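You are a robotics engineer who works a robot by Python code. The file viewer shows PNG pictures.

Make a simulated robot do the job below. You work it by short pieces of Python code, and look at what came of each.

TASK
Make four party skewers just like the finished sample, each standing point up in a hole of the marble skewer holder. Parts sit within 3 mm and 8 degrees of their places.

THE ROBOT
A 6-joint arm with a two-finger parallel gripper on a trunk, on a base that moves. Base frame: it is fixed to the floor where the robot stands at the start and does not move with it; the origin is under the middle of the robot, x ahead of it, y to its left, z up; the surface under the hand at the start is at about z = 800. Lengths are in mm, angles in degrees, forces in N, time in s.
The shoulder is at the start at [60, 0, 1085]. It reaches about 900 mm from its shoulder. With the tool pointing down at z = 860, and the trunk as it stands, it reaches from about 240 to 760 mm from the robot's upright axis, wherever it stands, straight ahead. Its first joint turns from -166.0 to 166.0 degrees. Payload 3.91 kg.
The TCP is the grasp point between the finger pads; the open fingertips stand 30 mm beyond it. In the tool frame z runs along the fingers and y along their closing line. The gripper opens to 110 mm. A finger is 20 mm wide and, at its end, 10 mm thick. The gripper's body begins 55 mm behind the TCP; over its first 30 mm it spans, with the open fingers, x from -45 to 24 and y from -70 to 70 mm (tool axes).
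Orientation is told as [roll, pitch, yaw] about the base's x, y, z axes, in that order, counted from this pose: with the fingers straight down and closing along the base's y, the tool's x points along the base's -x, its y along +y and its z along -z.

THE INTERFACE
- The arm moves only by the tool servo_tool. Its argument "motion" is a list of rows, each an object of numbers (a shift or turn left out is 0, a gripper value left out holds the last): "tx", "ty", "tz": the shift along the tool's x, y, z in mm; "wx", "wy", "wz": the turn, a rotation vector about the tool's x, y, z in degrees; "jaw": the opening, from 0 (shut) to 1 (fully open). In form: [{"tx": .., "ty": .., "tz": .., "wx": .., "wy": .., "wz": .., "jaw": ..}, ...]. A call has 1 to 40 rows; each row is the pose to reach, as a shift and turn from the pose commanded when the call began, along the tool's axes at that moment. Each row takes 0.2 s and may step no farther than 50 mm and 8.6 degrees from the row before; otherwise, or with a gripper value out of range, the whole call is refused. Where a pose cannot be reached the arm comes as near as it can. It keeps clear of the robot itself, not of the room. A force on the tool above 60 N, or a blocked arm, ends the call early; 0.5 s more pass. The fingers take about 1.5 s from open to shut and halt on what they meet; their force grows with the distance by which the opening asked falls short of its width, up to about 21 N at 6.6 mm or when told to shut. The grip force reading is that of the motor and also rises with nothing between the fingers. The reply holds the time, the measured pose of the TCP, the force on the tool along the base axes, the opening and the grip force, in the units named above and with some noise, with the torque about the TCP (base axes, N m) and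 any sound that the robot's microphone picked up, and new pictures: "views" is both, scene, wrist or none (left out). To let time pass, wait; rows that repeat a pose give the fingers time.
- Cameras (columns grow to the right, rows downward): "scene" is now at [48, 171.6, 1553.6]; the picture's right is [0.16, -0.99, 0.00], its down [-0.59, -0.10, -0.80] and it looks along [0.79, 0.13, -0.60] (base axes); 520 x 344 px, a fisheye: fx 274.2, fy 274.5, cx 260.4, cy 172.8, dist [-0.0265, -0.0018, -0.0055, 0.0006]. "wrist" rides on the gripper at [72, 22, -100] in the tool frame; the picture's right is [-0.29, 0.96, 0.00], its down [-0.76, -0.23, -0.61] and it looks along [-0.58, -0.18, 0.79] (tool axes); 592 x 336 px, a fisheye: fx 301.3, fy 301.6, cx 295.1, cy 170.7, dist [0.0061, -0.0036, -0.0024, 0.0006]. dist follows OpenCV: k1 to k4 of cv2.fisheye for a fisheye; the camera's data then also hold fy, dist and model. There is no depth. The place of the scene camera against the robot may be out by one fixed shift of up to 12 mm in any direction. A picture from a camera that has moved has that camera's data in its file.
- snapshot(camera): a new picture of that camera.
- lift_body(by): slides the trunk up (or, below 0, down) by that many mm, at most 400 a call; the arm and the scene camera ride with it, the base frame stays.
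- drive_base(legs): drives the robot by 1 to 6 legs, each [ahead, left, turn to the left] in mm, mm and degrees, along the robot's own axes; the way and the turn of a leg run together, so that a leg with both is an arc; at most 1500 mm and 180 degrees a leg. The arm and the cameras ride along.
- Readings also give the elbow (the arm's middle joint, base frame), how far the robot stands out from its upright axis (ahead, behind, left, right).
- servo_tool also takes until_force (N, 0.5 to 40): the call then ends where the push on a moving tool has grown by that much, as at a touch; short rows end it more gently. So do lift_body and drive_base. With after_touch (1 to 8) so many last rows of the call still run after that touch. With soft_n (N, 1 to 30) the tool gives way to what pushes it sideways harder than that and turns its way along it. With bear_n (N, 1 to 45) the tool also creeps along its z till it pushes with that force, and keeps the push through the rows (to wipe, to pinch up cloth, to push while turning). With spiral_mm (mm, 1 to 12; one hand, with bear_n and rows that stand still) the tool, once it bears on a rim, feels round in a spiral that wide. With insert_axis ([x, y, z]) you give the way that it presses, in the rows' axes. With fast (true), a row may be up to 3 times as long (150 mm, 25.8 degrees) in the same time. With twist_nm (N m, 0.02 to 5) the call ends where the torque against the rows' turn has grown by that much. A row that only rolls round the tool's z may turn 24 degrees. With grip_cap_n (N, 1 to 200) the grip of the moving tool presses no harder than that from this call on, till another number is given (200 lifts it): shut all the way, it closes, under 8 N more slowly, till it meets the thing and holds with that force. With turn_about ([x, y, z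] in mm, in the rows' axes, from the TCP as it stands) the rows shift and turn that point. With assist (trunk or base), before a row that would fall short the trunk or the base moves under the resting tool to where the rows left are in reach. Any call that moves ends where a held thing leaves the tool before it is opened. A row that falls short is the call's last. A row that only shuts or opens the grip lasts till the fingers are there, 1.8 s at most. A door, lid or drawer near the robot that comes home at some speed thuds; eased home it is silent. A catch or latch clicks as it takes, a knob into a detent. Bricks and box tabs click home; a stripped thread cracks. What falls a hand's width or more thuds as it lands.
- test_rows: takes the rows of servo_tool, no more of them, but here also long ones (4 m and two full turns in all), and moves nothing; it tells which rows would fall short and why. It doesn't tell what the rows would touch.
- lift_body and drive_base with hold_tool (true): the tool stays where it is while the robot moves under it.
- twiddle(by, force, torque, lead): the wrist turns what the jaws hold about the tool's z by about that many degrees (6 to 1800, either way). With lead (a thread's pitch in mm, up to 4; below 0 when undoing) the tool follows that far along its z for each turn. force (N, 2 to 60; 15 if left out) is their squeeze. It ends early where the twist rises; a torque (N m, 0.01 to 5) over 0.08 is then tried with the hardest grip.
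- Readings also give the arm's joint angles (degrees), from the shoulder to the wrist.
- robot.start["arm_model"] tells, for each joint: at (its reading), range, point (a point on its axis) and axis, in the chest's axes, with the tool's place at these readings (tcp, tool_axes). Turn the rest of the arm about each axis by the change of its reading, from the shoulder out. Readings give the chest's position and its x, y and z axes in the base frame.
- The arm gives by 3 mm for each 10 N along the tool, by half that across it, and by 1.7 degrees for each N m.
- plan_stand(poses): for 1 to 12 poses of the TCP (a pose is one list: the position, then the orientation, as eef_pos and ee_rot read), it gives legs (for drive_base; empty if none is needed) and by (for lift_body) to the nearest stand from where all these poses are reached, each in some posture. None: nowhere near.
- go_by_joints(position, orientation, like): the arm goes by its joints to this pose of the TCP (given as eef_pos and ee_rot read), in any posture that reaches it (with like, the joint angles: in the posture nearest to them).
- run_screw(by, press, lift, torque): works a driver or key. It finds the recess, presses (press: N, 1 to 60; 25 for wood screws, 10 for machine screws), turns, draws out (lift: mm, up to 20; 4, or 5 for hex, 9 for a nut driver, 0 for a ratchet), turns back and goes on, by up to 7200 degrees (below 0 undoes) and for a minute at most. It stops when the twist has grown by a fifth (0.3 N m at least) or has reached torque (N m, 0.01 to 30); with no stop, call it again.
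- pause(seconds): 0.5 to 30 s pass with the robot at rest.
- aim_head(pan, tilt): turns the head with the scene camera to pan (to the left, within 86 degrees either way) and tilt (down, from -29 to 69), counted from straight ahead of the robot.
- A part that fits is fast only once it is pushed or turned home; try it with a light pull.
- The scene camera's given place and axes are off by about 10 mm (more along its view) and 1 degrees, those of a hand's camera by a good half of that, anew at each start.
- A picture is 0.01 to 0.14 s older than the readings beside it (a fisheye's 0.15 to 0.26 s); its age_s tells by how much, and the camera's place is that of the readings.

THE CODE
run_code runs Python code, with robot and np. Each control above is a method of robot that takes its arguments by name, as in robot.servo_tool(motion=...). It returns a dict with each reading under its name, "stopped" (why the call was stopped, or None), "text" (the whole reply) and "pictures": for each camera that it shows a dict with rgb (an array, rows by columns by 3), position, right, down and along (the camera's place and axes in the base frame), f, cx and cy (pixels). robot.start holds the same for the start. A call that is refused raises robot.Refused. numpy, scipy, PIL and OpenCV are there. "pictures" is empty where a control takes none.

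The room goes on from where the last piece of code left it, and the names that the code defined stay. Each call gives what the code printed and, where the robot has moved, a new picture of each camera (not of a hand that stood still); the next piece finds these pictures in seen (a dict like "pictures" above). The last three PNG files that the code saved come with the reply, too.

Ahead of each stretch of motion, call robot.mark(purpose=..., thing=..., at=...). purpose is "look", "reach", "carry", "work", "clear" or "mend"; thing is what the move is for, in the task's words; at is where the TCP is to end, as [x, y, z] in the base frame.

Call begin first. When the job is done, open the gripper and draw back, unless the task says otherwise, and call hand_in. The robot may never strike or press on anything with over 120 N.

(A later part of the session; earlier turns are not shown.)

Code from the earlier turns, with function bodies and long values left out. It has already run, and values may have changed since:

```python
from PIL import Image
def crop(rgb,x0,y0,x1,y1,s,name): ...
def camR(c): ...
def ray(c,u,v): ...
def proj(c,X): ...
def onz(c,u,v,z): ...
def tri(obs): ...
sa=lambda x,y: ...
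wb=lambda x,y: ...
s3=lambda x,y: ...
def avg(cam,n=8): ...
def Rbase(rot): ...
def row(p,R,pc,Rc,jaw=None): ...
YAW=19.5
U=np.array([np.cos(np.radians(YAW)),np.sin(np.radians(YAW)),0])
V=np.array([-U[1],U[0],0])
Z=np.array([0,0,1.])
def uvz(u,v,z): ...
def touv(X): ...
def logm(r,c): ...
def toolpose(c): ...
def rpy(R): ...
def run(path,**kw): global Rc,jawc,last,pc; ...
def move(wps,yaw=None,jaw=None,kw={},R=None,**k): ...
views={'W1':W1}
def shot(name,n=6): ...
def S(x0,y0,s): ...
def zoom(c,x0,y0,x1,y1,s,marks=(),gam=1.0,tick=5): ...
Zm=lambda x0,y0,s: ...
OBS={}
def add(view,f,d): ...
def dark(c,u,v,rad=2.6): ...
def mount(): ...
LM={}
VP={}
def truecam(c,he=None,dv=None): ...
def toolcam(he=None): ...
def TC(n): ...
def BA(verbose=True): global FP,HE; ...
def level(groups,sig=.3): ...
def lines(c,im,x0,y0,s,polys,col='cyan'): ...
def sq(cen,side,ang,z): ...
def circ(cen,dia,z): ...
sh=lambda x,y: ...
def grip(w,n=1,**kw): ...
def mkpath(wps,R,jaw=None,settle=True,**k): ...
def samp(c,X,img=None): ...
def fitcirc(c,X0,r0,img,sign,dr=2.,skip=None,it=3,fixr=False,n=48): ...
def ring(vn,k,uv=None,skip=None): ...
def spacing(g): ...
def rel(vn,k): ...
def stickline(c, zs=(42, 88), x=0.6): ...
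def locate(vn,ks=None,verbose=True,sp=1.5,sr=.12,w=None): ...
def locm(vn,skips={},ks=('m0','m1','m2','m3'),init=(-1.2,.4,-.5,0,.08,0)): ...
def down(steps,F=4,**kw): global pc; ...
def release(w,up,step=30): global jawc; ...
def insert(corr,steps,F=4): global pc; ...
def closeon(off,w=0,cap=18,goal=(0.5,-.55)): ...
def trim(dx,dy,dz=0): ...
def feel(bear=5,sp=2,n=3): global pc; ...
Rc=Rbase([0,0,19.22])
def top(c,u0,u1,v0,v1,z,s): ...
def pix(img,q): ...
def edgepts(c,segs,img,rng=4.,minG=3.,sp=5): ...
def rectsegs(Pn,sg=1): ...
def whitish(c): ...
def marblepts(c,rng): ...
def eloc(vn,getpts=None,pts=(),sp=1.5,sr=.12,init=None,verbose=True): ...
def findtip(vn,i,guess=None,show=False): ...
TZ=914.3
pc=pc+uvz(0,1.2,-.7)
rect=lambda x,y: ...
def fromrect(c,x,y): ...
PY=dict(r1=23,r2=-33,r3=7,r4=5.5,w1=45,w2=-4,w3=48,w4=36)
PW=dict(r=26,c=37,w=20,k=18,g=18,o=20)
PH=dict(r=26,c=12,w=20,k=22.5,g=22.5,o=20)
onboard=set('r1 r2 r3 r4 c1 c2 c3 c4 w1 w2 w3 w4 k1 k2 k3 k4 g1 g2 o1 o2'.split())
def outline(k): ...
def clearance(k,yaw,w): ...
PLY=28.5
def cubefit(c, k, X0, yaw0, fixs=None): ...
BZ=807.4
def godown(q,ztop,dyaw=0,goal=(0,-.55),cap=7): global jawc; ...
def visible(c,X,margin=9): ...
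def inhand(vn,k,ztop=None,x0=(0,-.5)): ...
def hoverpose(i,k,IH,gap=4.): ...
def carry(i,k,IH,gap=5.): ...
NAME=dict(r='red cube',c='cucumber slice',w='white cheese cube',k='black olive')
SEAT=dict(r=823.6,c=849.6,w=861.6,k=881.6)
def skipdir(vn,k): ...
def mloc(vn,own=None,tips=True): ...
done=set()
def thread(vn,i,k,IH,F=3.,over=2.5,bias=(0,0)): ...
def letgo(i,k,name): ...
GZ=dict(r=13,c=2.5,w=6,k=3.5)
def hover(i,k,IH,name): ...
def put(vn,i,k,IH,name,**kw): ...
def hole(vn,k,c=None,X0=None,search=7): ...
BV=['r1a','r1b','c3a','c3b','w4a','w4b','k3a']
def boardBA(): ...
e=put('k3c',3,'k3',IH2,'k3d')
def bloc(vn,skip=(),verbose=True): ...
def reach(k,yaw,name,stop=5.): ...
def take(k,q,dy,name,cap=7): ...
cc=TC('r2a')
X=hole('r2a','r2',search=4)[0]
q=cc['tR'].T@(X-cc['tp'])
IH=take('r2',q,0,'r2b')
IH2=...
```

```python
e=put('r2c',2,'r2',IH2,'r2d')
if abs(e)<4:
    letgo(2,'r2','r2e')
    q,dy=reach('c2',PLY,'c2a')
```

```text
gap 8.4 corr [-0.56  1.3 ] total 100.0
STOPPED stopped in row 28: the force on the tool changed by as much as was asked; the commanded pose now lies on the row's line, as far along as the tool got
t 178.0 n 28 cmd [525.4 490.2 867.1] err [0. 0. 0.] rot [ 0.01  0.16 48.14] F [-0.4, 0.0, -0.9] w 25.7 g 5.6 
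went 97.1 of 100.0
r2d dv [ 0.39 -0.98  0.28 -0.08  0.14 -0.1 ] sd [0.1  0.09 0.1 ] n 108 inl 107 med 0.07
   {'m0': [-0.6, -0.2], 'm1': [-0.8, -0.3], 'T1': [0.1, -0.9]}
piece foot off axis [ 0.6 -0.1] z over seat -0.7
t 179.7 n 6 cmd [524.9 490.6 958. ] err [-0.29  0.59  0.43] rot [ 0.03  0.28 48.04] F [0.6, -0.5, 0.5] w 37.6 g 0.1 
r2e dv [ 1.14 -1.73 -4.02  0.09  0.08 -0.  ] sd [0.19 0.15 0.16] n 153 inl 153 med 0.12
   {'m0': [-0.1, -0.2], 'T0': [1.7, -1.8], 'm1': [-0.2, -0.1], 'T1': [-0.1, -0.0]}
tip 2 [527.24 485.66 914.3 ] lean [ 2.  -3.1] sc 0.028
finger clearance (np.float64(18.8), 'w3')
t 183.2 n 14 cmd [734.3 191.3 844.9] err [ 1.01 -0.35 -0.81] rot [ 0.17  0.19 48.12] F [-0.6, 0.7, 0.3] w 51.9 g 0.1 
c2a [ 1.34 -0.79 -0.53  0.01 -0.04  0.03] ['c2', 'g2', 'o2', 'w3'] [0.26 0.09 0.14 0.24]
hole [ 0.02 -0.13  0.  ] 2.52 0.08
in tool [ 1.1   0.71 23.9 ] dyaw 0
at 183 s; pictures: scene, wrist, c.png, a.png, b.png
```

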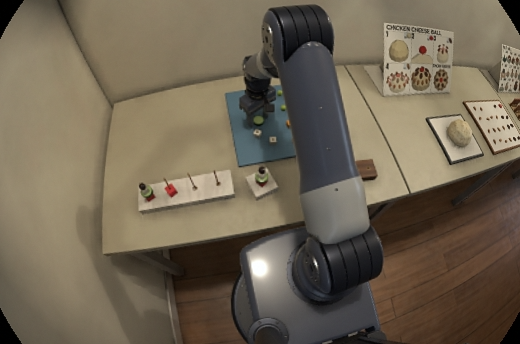

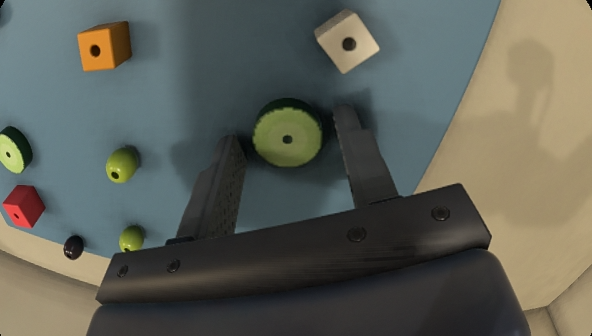

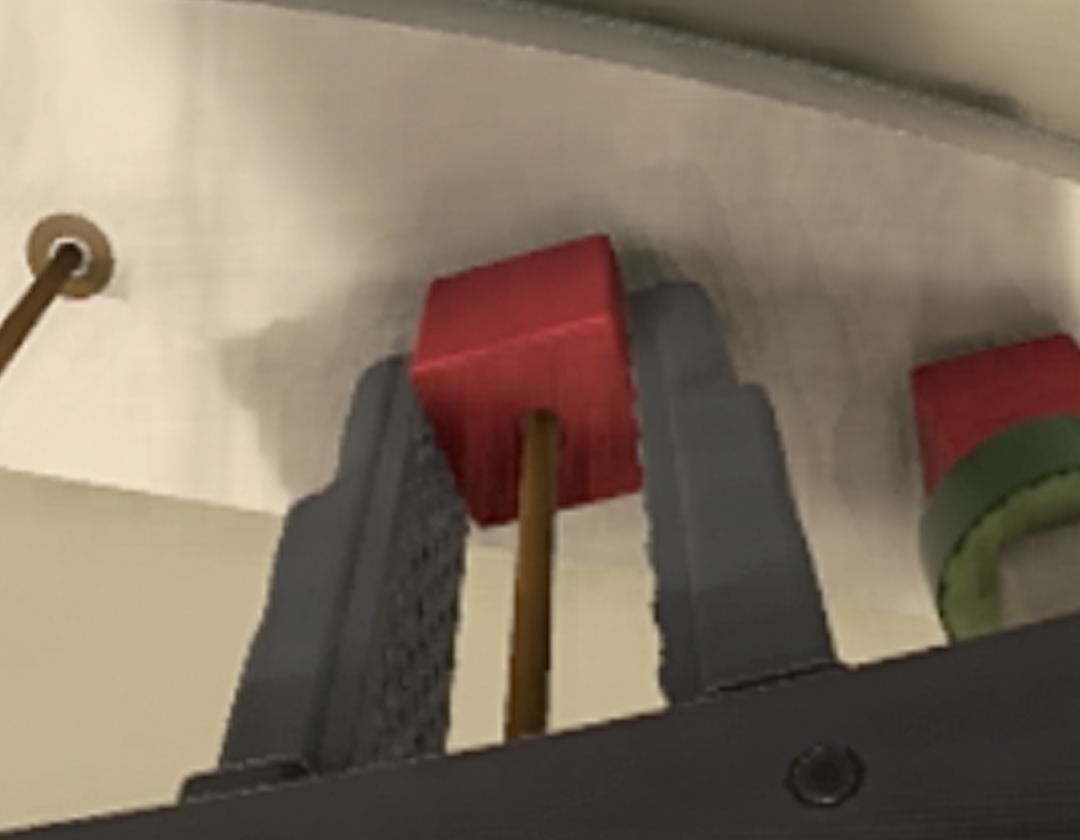

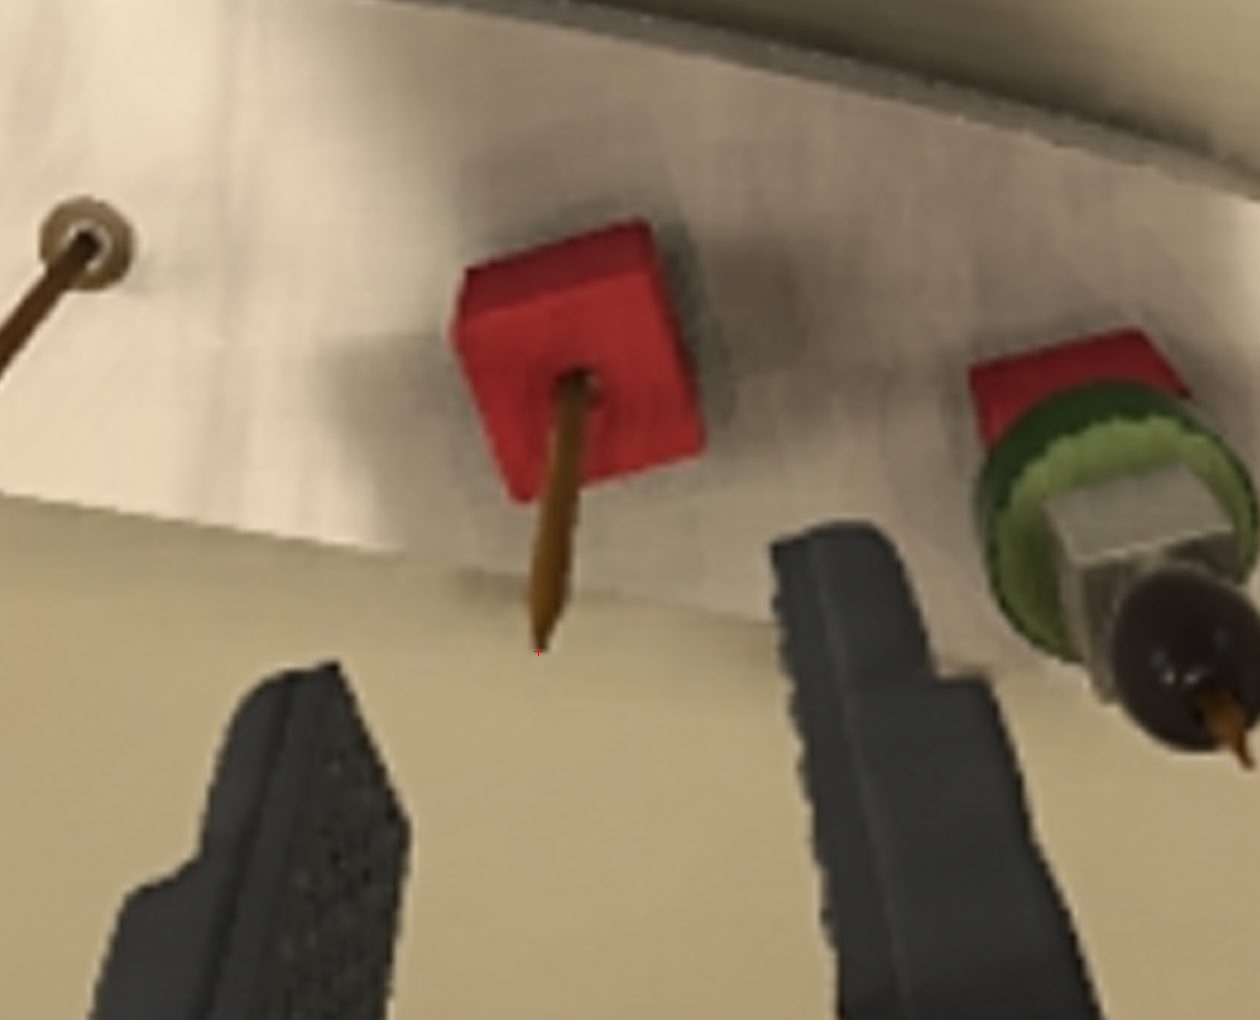

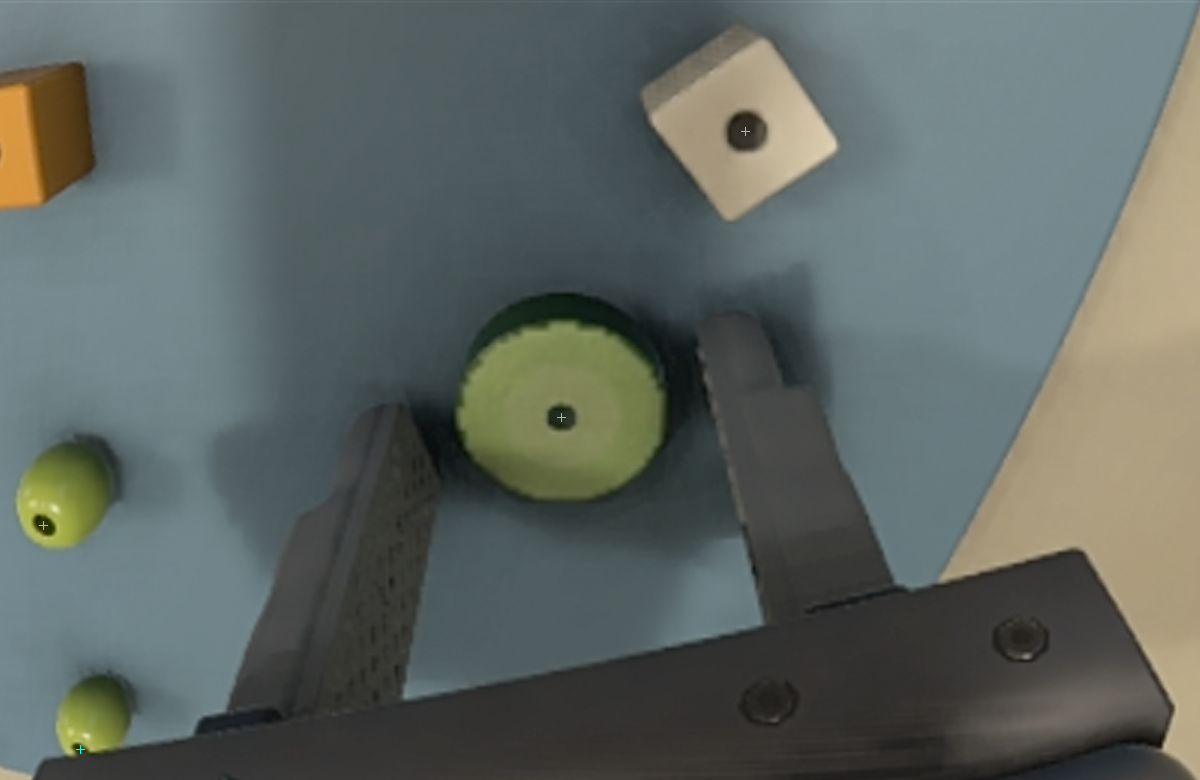

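```python
_take=take
def take(k,q,dy,name,cap=7):
    q=q.copy();q[2]=min(q[2],pc[2]+.3-LM[k][2])   # a picture may be a little old: don't go lower than the command allows
    return _take(k,q,dy,name,cap)
IH=take('c2',q,0,'c2b')
if 32<last['gripper_width']<39: IH2=hover(2,'c2',IH,'c2c')
cc=TC('c2c');zoom(cc,250,50,330,140,10,gam=.8,marks=[(*proj(cc,LM['m2']+(LM['T2']-LM['m2'])*t),'cyan') for t in(.3,.4,.5,.6,.7,1)]).save('c.png')
```

```text
t 185.3 n 3 cmd [732.7 191.9 841.5] err [0.24 0.23 0.91] rot [ 0.08  0.05 47.8 ] F [-2.1, 0.5, 3.4] w 35.6 g 6.4 
c2b [-0.33 -1.69 -1.39  0.02 -0.05  0.01] ['g2', 'o2', 'w3'] [0.23 0.24 0.1 ]
in hand [-2.04 -0.43 21.34] r 2.57 e 0.05
t 188.8 n 14 cmd [525.2 485.1 953.5] err [-0.59  0.5  -1.8 ] rot [ 0.06  0.11 47.77] F [-0.4, 0.5, 0.2] w 35.6 g 6.1 
c2c dv [-0.01 -1.28  0.47 -0.14  0.14 -0.02] sd [0.17 0.14 0.15] n 148 inl 146 med 0.1
   {'m0': [-0.2, -0.2], 'T0': [0.8, 0.1], 'm1': [-0.2, -0.2], 'T1': [-0.0, -0.0]}
in hand [-2.08 -0.44 21.34] r 2.55 e 0.04
tip in tool [-3.49 -0.33 37.89]
at 189 s; pictures: scene, wrist, b.png, a.png, c.png
```

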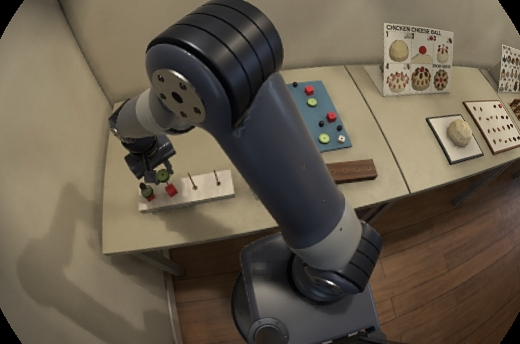

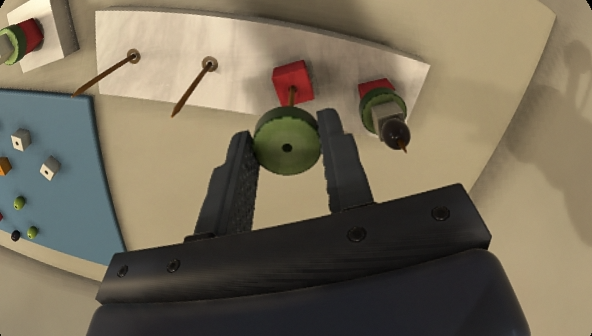

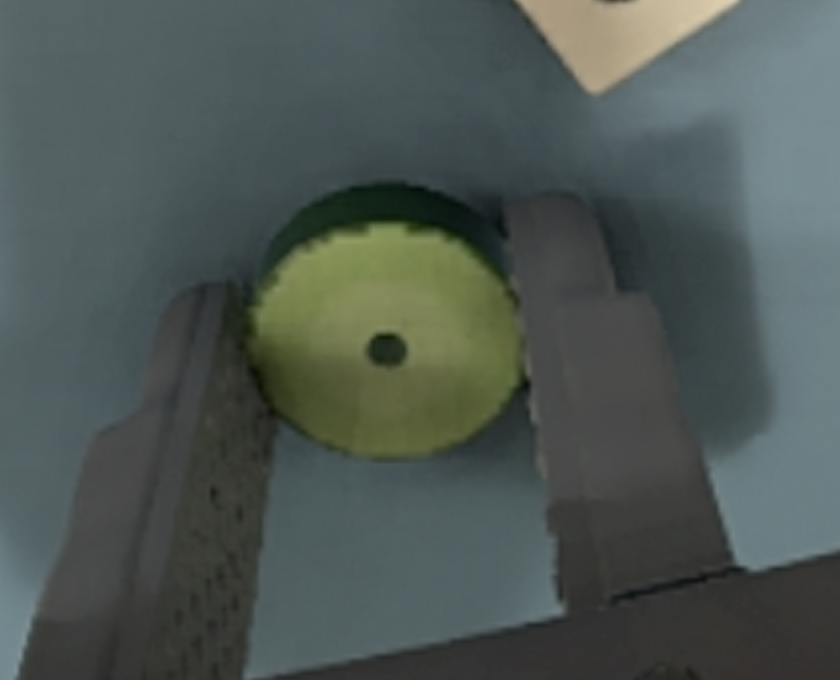

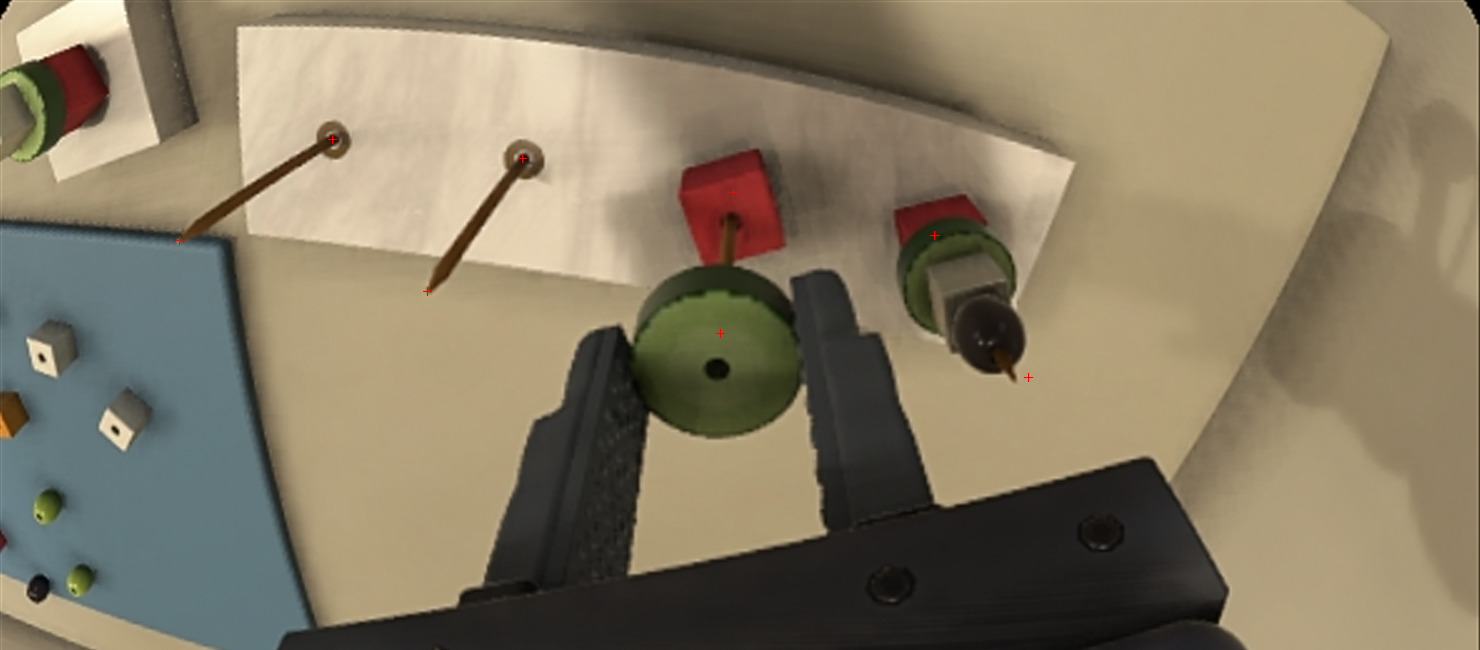

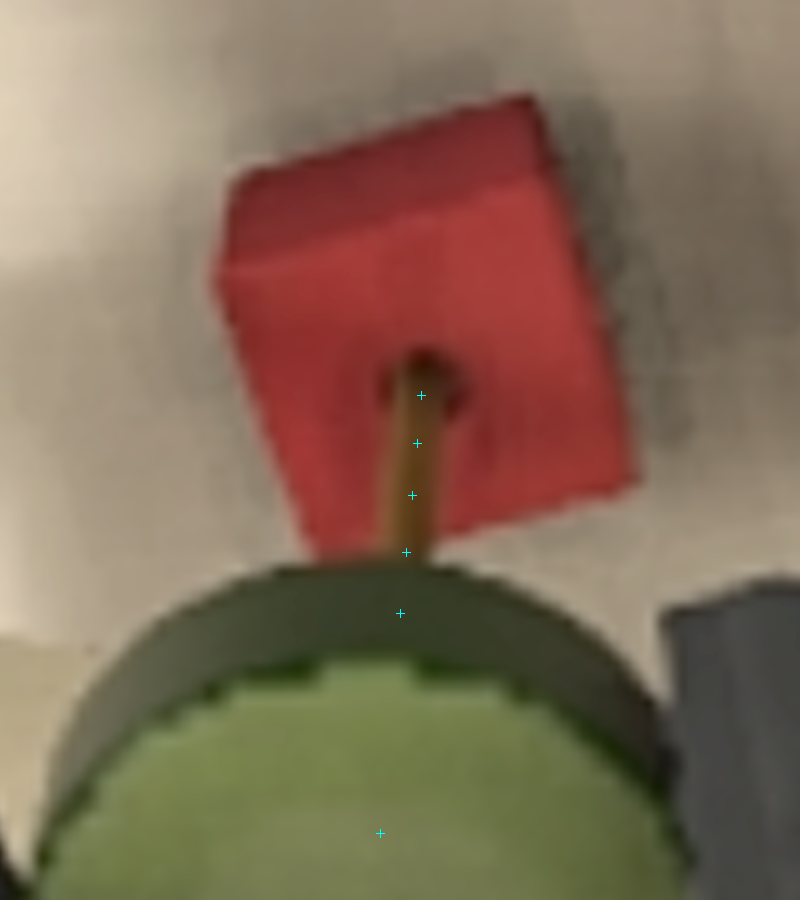

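```python
GZ['c']=3.5
cc=TC('c2a');PY['w3']=cubefit(cc,'w3',LM['w3'],48)[1];print(PY['w3'])
e=put('c2c',2,'c2',IH2,'c2d')
if abs(e)<4:
    letgo(2,'c2','c2e')
    q,dy=reach('w3',PY['w3'],'w3a')
```

```text
50.28662790488638
gap 3.7 corr [-1.4   0.11] total 69.3
STOPPED stopped in row 5: the force on the tool changed by as much as was asked; the commanded pose now lies on the row's line, as far along as the tool got
t 190.4 n 22 cmd [526.1 485.2 948.4] err [0. 0. 0.] rot [-0.14  0.08 47.77] F [-0.6, 0.5, 0.6] w 35.6 g 6.1 
went 5.1 of 69.3
c2d dv [ 0.82 -0.66 -0.42 -0.01  0.23 -0.02] sd [0.21 0.14 0.15] n 146 inl 143 med 0.09
   {'m0': [-0.2, -0.1], 'T0': [0.8, -0.3], 'm1': [-0.1, -0.2], 'T1': [-0.1, 0.1]}
piece foot off axis [ 3.4 -3.9] z over seat 65.0
at 190 s; pictures: scene, wrist, c.png
```

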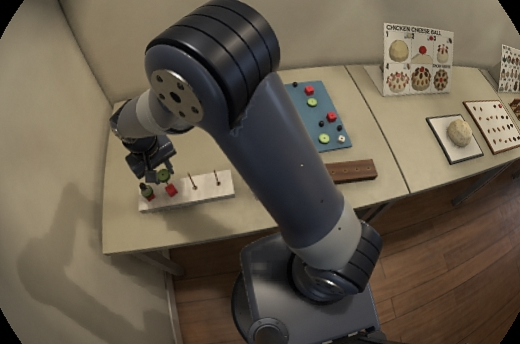

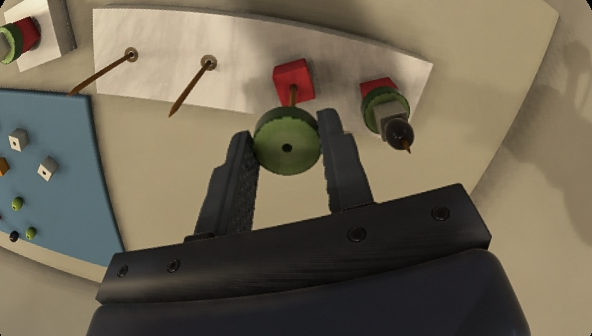

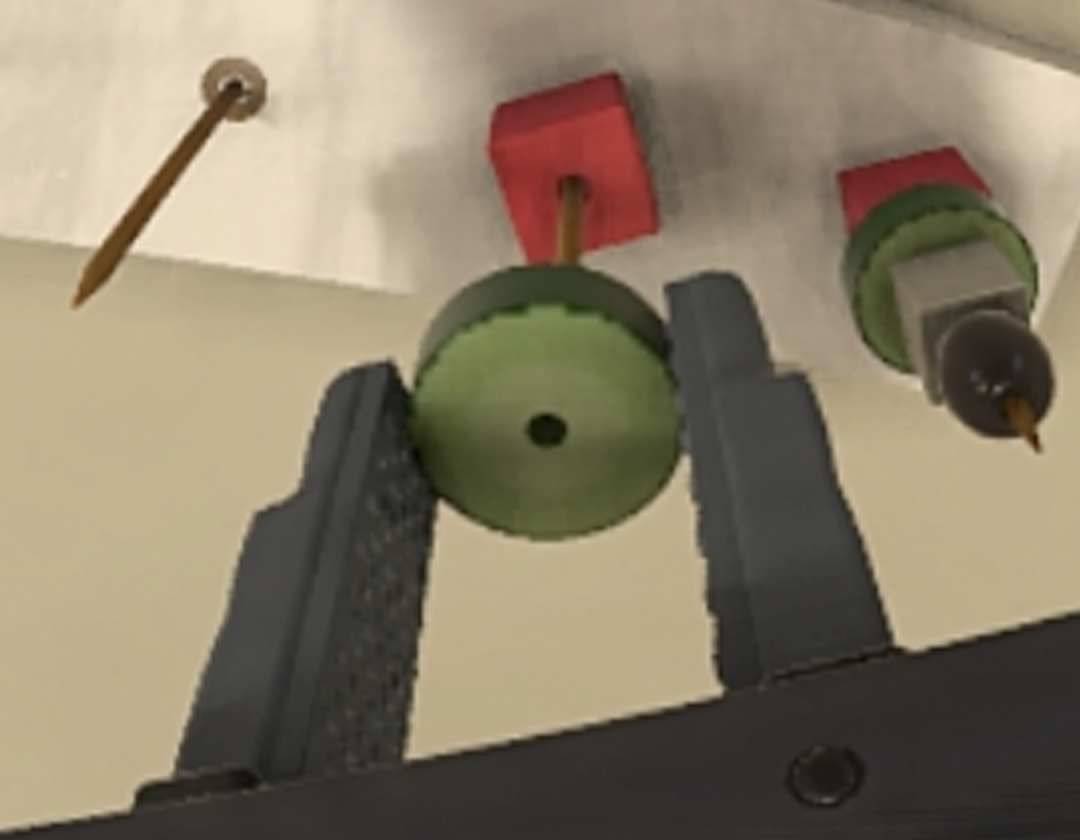

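```python
IH3=inhand('c2d','c2',IH2[2],IH2[:2])
robot.mark(purpose='mend',thing=NAME['c'],at=[float(x) for x in pc+uvz(-1.8,1.4,2)])
p=pc+uvz(-1.9,1.4,2.2);r=run([(pc+Z*1.8,Rc.copy(),None),(p,Rc.copy(),None),(p,Rc.copy(),None)])
c=shot('c2f');mloc('c2f',2);cc=TC('c2f');IH3=inhand('c2f','c2',IH2[2],IH2[:2]);print(rel('c2f','T2'))
X=cc['tp']+cc['tR']@np.array([IH3[0],IH3[1],IH3[2]+12]);print(touv(X-LM['m2']))
ims=[]
for v in('c2c','c2d','c2f'):
    cc=TC(v);ims.append(np.array(zoom(cc,268,55,316,160,9,gam=.8,marks=[(*proj(cc,LM['m2']+(LM['T2']-LM['m2'])*t),'cyan') for t in(.3,.4,.5,.6,.7,1)])))
Image.fromarray(np.concatenate(ims,1)).save('c.png')
```

```text
in hand [-2.08 -0.47 21.34] r 2.54 e 0.04
t 191.4 n 3 cmd [524.5 487.2 950.7] err [ 0.88 -0.28 -1.4 ] rot [-0.05  0.03 47.76] F [-0.1, 0.2, 0.0] w 35.6 g 5.6 
c2f dv [ 0.68 -0.91  0.2  -0.06  0.16 -0.01] sd [0.19 0.14 0.14] n 148 inl 145 med 0.11
   {'m0': [-0.2, -0.1], 'T0': [0.8, -0.8], 'm1': [-0.2, -0.3], 'T1': [-0.0, 0.0]}
in hand [-2.09 -0.47 21.34] r 2.54 e 0.04
[-1.341 -0.902 35.174]
[ 2.501 -2.36  92.402]
at 191 s; pictures: scene, wrist, c.png
```

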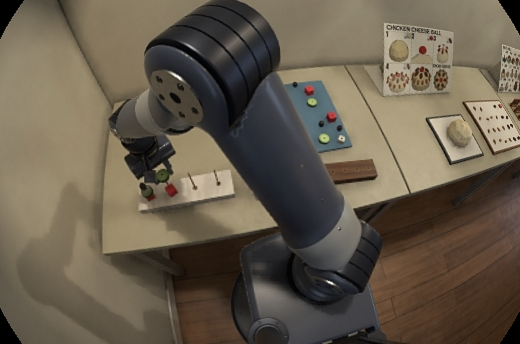

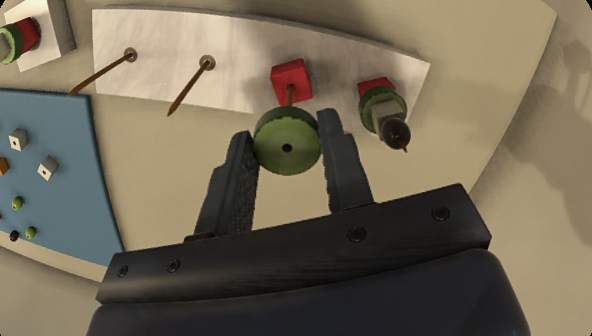

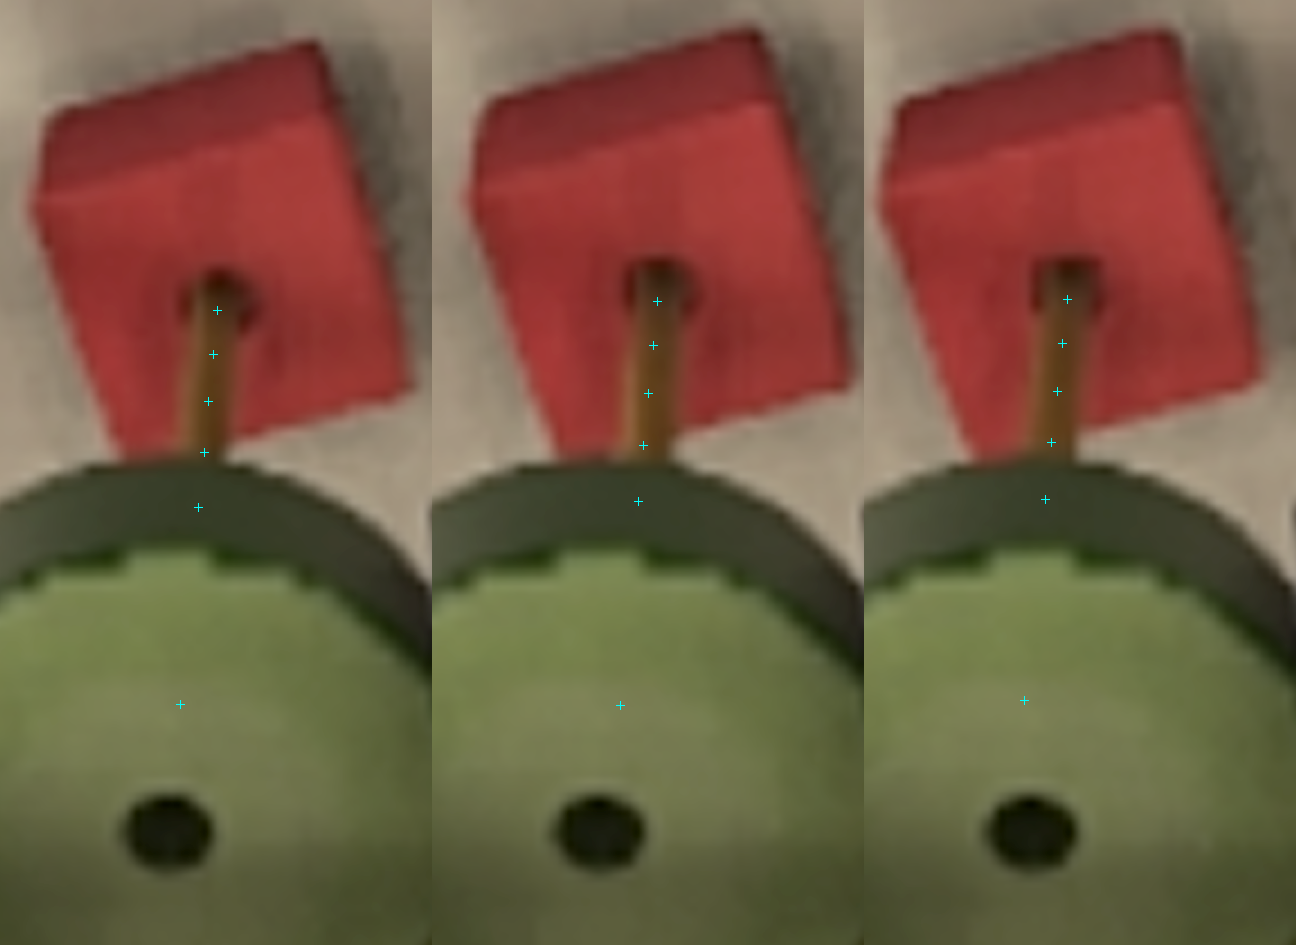

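```python
def thread(vn,i,k,IH,F=3.,over=2.5):
    T=LM['T%d'%i].copy();lean=LM['m%d'%i]-T;lean[2]=0;n=np.linalg.norm(lean)
    T=T+lean/max(n,1e-6)*min(.5,n*.2);lean=LM['m%d'%i]-T;lean[2]=0
    c=TC(vn);q=c['tR'].T@(T-c['tp']);tipz=q[2]-(915.2-TZ);bot=IH[2]+PH[k[0]];gap=tipz-bot
    gapc=pc[2]-.3-bot-915.2
    corr=q[:2]-IH[:2];g2=min(gap,gapc+1);tot=g2+915.2-SEAT[k[0]]
    print('gap %.1f (by command %.1f) corr %s total %.1f'%(gap,gapc,corr.round(2),tot));gap=g2
    p0_=pc+Rc@np.array([corr[0],corr[1],0]);p0_[2]=pc[2]
    zs=[max(gap-3.5,.3)];zs+=[zs[0]+1.5,zs[0]+3.5,zs[0]+6,zs[0]+9,zs[0]+13]
    while zs[-1]<tot-11:zs.append(zs[-1]+min(5,tot-6-zs[-1]))
    zs+=list(np.linspace(zs[-1],tot+over,int(np.ceil((tot+over-zs[-1])/1.6))+1)[1:])
    path=[(p0_-Z*d+lean*np.clip((d-gap-4)/14,0,1),Rc.copy(),None) for d in zs];z0=pc[2]
    r=run(path,until_force=F)
    if r['stopped']:
        zz=(pc[2]+r['eef_pos'][2])/2;d=z0-zz;globals()['pc']=p0_-Z*d+lean*np.clip((d-gap-4)/14,0,1)
    print('went %.1f of %.1f'%(z0-pc[2],tot));return z0-pc[2]-tot
LM['T2']=LM['m2']+uvz(1.6,-2.6,0);LM['T2'][2]=TZ
robot.mark(purpose='carry',thing=NAME['c'],at=[float(x) for x in pc-Z*67])
e=put('c2f',2,'c2',IH3,'c2g')
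if abs(e)<4:
    letgo(2,'c2','c2e')
    q,dy=reach('w3',PY['w3'],'w3a')
```

```text
gap 0.9 (by command 1.8) corr [0.93 0.71] total 66.5
STOPPED stopped in row 22: the force on the tool changed by as much as was asked; the commanded pose now lies on the row's line, as far along as the tool got
t 196.3 n 22 cmd [522.4 488.5 883. ] err [0. 0. 0.] rot [-0.09  0.06 47.76] F [0.5, 0.1, 0.7] w 35.6 g 5.7 
went 66.5 of 66.5
c2g dv [ 0.49 -0.38  0.41 -0.12  0.16 -0.04] sd [0.14 0.1  0.11] n 114 inl 114 med 0.1
   {'m0': [-0.4, -0.2], 'm1': [-0.7, -0.2], 'T1': [0.1, -1.1]}
piece foot off axis [-0.5 -0.3] z over seat 0.4
t 198.0 n 5 cmd [522.  489.6 958. ] err [ 1.4  -0.16 -1.23] rot [-0.1   0.13 47.8 ] F [1.0, -0.4, -0.3] w 47.4 g 0.1 
c2e dv [-0.34 -1.31 -0.43 -0.03  0.12 -0.07] sd [0.21 0.15 0.16] n 152 inl 151 med 0.1
   {'m0': [-0.2, -0.2], 'm1': [-0.3, -0.0], 'T1': [0.0, -0.1]}
tip 2 [524.27 485.91 914.3 ] lean [-0.9 -2.9] sc 0.021
finger clearance (np.float64(37.2), 'w2')
t 200.8 n 13 cmd [679.2 205.7 848.4] err [ 2.7  -0.14  0.66] rot [-0.18  0.16 69.93] F [-0.3, 1.1, -1.4] w 37.0 g 0.1 
w3a [-0.21 -2.01 -0.5   0.07  0.06  0.  ] ['g1', 'g2', 'o2', 'w2', 'w3'] [0.08 0.09 0.17 0.26 0.22]
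hole [-0.   -0.11  0.  ] 3.01 0.05
cube [-0.1  -0.03  0.  ] 51.0 19.65 36
in tool [ 0.32  1.34 21.37] dyaw 0.5
at 201 s; pictures: scene, wrist, c.png, a.png, b.png
```

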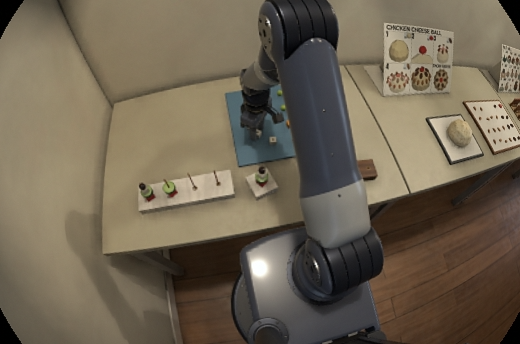

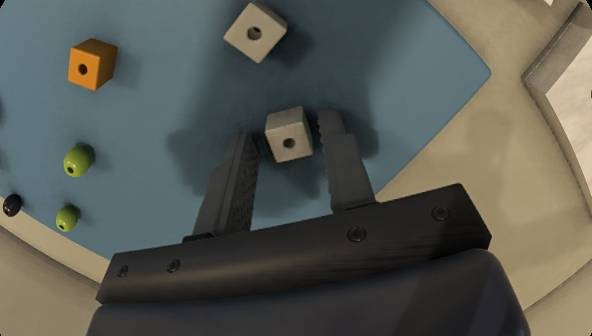

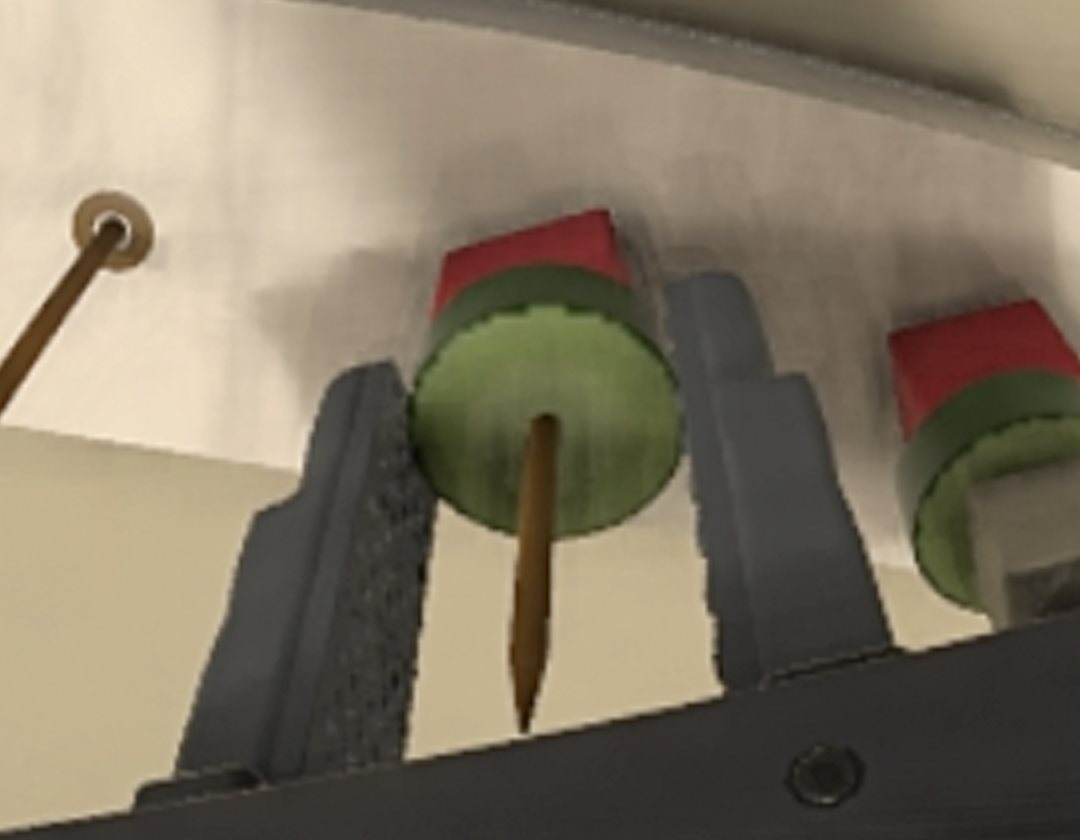

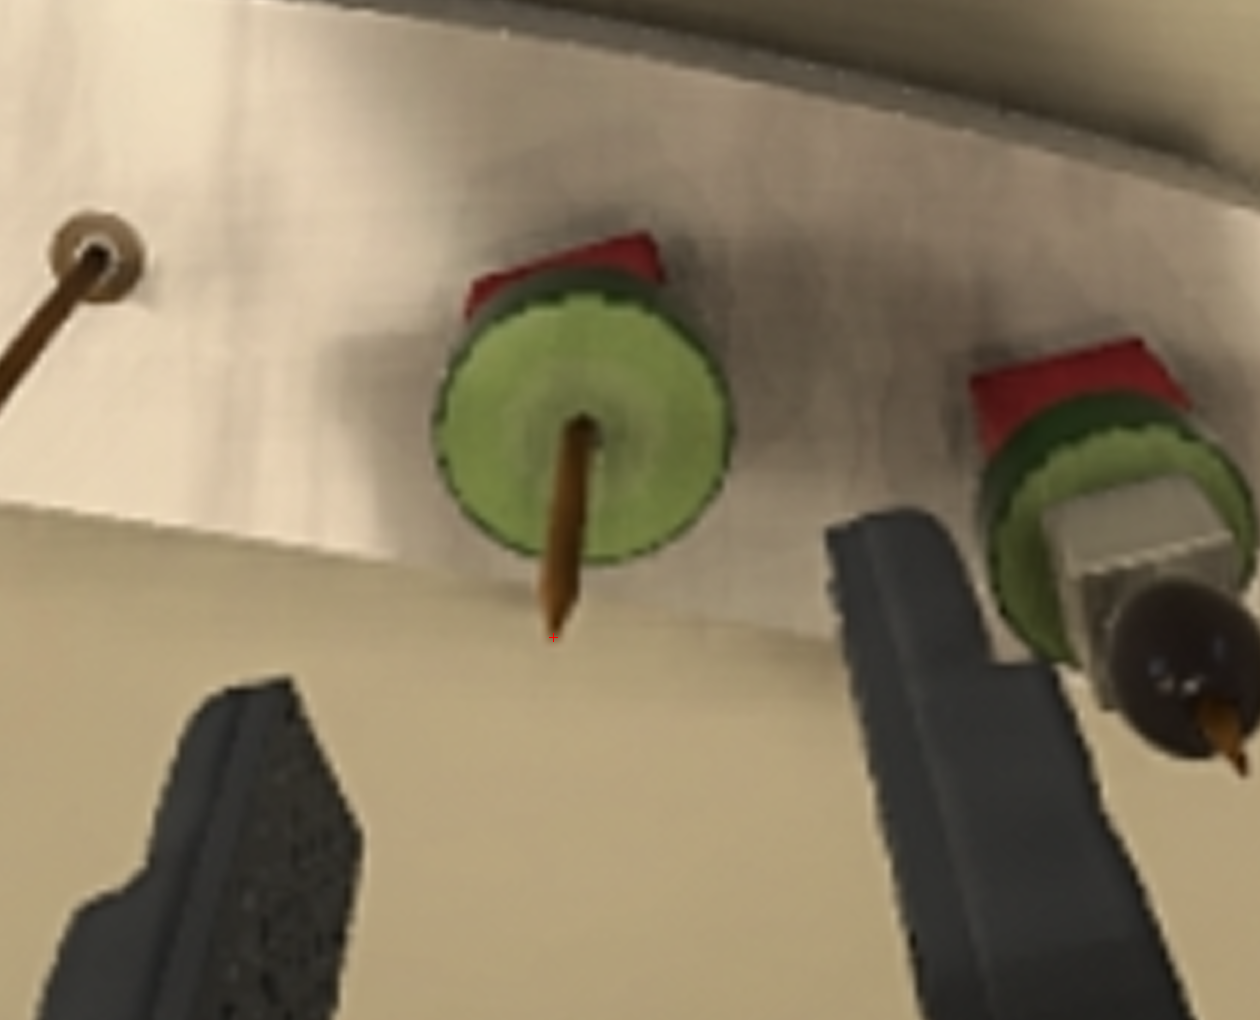

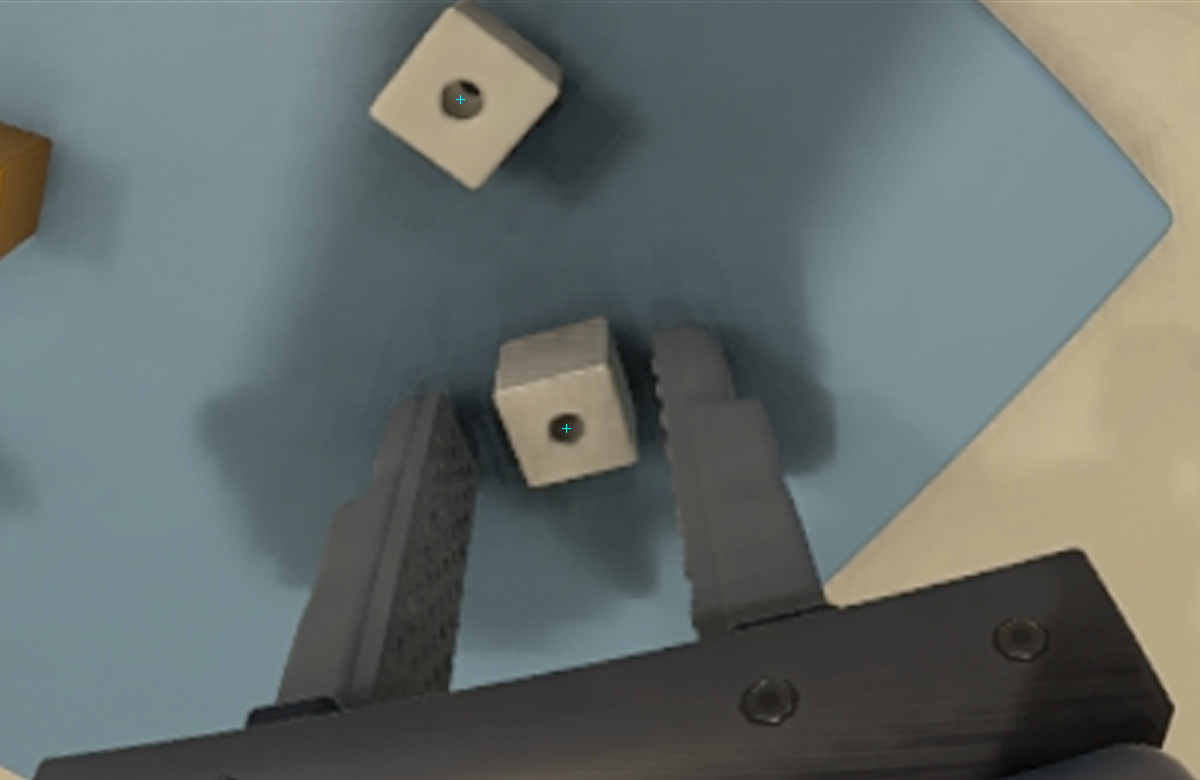

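```python
def pathcheck(path,own=None,below=14):
    Ps=[(pc,Rc)]+[(p,R) for p,R,j in path];best=(999,None)
    obs=[('T%d'%i,LM['m%d'%i]) for i in range(4) if i!=own]+[('sample',LM['st'])]
    for (p,R),(p2,R2) in zip(Ps[:-1],Ps[1:]):
        for t in np.linspace(0,1,6):
            pp=p+(p2-p)*t
            for nme,X in obs:
                for z,rad in((915.5,4),(904,11),(882,15),(862,20)):
                    q=R.T@(np.array([X[0],X[1],z])-pp)
                    for (x0,x1,y,z0,z1) in((-19,19,44,-55,30+below),(-45,24,70,-200,-55)):
                        dh=max(np.hypot(max(x0-q[0],q[0]-x1,0),max(abs(q[1])-y,0))-rad,0);dz=max(q[2]-z1,0)
                        d=np.hypot(dh,dz)
                        if d<best[0]:best=(round(float(d),1),nme)
    return best
def move(wps,yaw=None,jaw=None,kw={},R=None,own=None,below=0,**k):
    if R is None:R=Rc if yaw is None else Rbase([0,0,YAW+yaw])
    path=mkpath(wps,R,jaw,**k);cl=pathcheck(path,own,below);print('path clearance',cl)
    if cl[0]<8:raise RuntimeError('path too near')
    return run(path,**kw)
def carry(i,k,IH,gap=5.):
    hv,R=hoverpose(i,k,IH,gap)
    robot.mark(purpose='carry',thing=NAME[k[0]],at=[float(x) for x in hv-Z*(gap+915.2-SEAT[k[0]])])
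    up=pc+Z*52;over=hv+Z*20
    d=(up-over)[:2];d/=np.linalg.norm(d);pre=over+np.r_[d*55,0]
    r=move([up,pre,over,hv],R=R,rad=24,step=44,rspan=(.1,.8),own=i,below=IH[2]+PH[k[0]]-30)
    onboard.discard(k);return r
IH=take('w3',q,dy,'w3b')
if 17<last['gripper_width']<22: IH2=hover(2,'w3',IH,'w3c')
```

```text
t 203.0 n 3 cmd [677.5 206.7 843. ] err [-0.43 -0.19  0.33] rot [ 0.13  0.24 69.8 ] F [-1.2, -0.3, 0.5] w 19.6 g 6.3 
w3b [ 2.25 -1.22 -0.95  0.05 -0.08  0.11] ['g1', 'g2', 'o2', 'w2'] [0.1  0.18 0.21 0.13]
in hand [-1.08 -0.5  15.21] r 2.91 e 0.1
path clearance (10.5, 'T1')
t 205.8 n 13 cmd [523.1 485.8 955.4] err [ 0.54 -0.14 -0.07] rot [-0.21  0.2  48.3 ] F [-0.2, 0.0, -0.3] w 19.6 g 5.8 
w3c dv [ 0.98 -1.38  3.14 -0.1   0.14 -0.17] sd [0.2  0.15 0.15] n 153 inl 152 med 0.11
   {'m0': [-0.0, -0.2], 'm1': [-0.2, -0.1], 'T1': [-0.0, 0.0]}
in hand [-1.2  -0.39 15.21] r 2.82 e 0.08
tip in tool [-1.32  1.66 44.17]
at 206 s; pictures: scene, wrist, b.png, a.png
```

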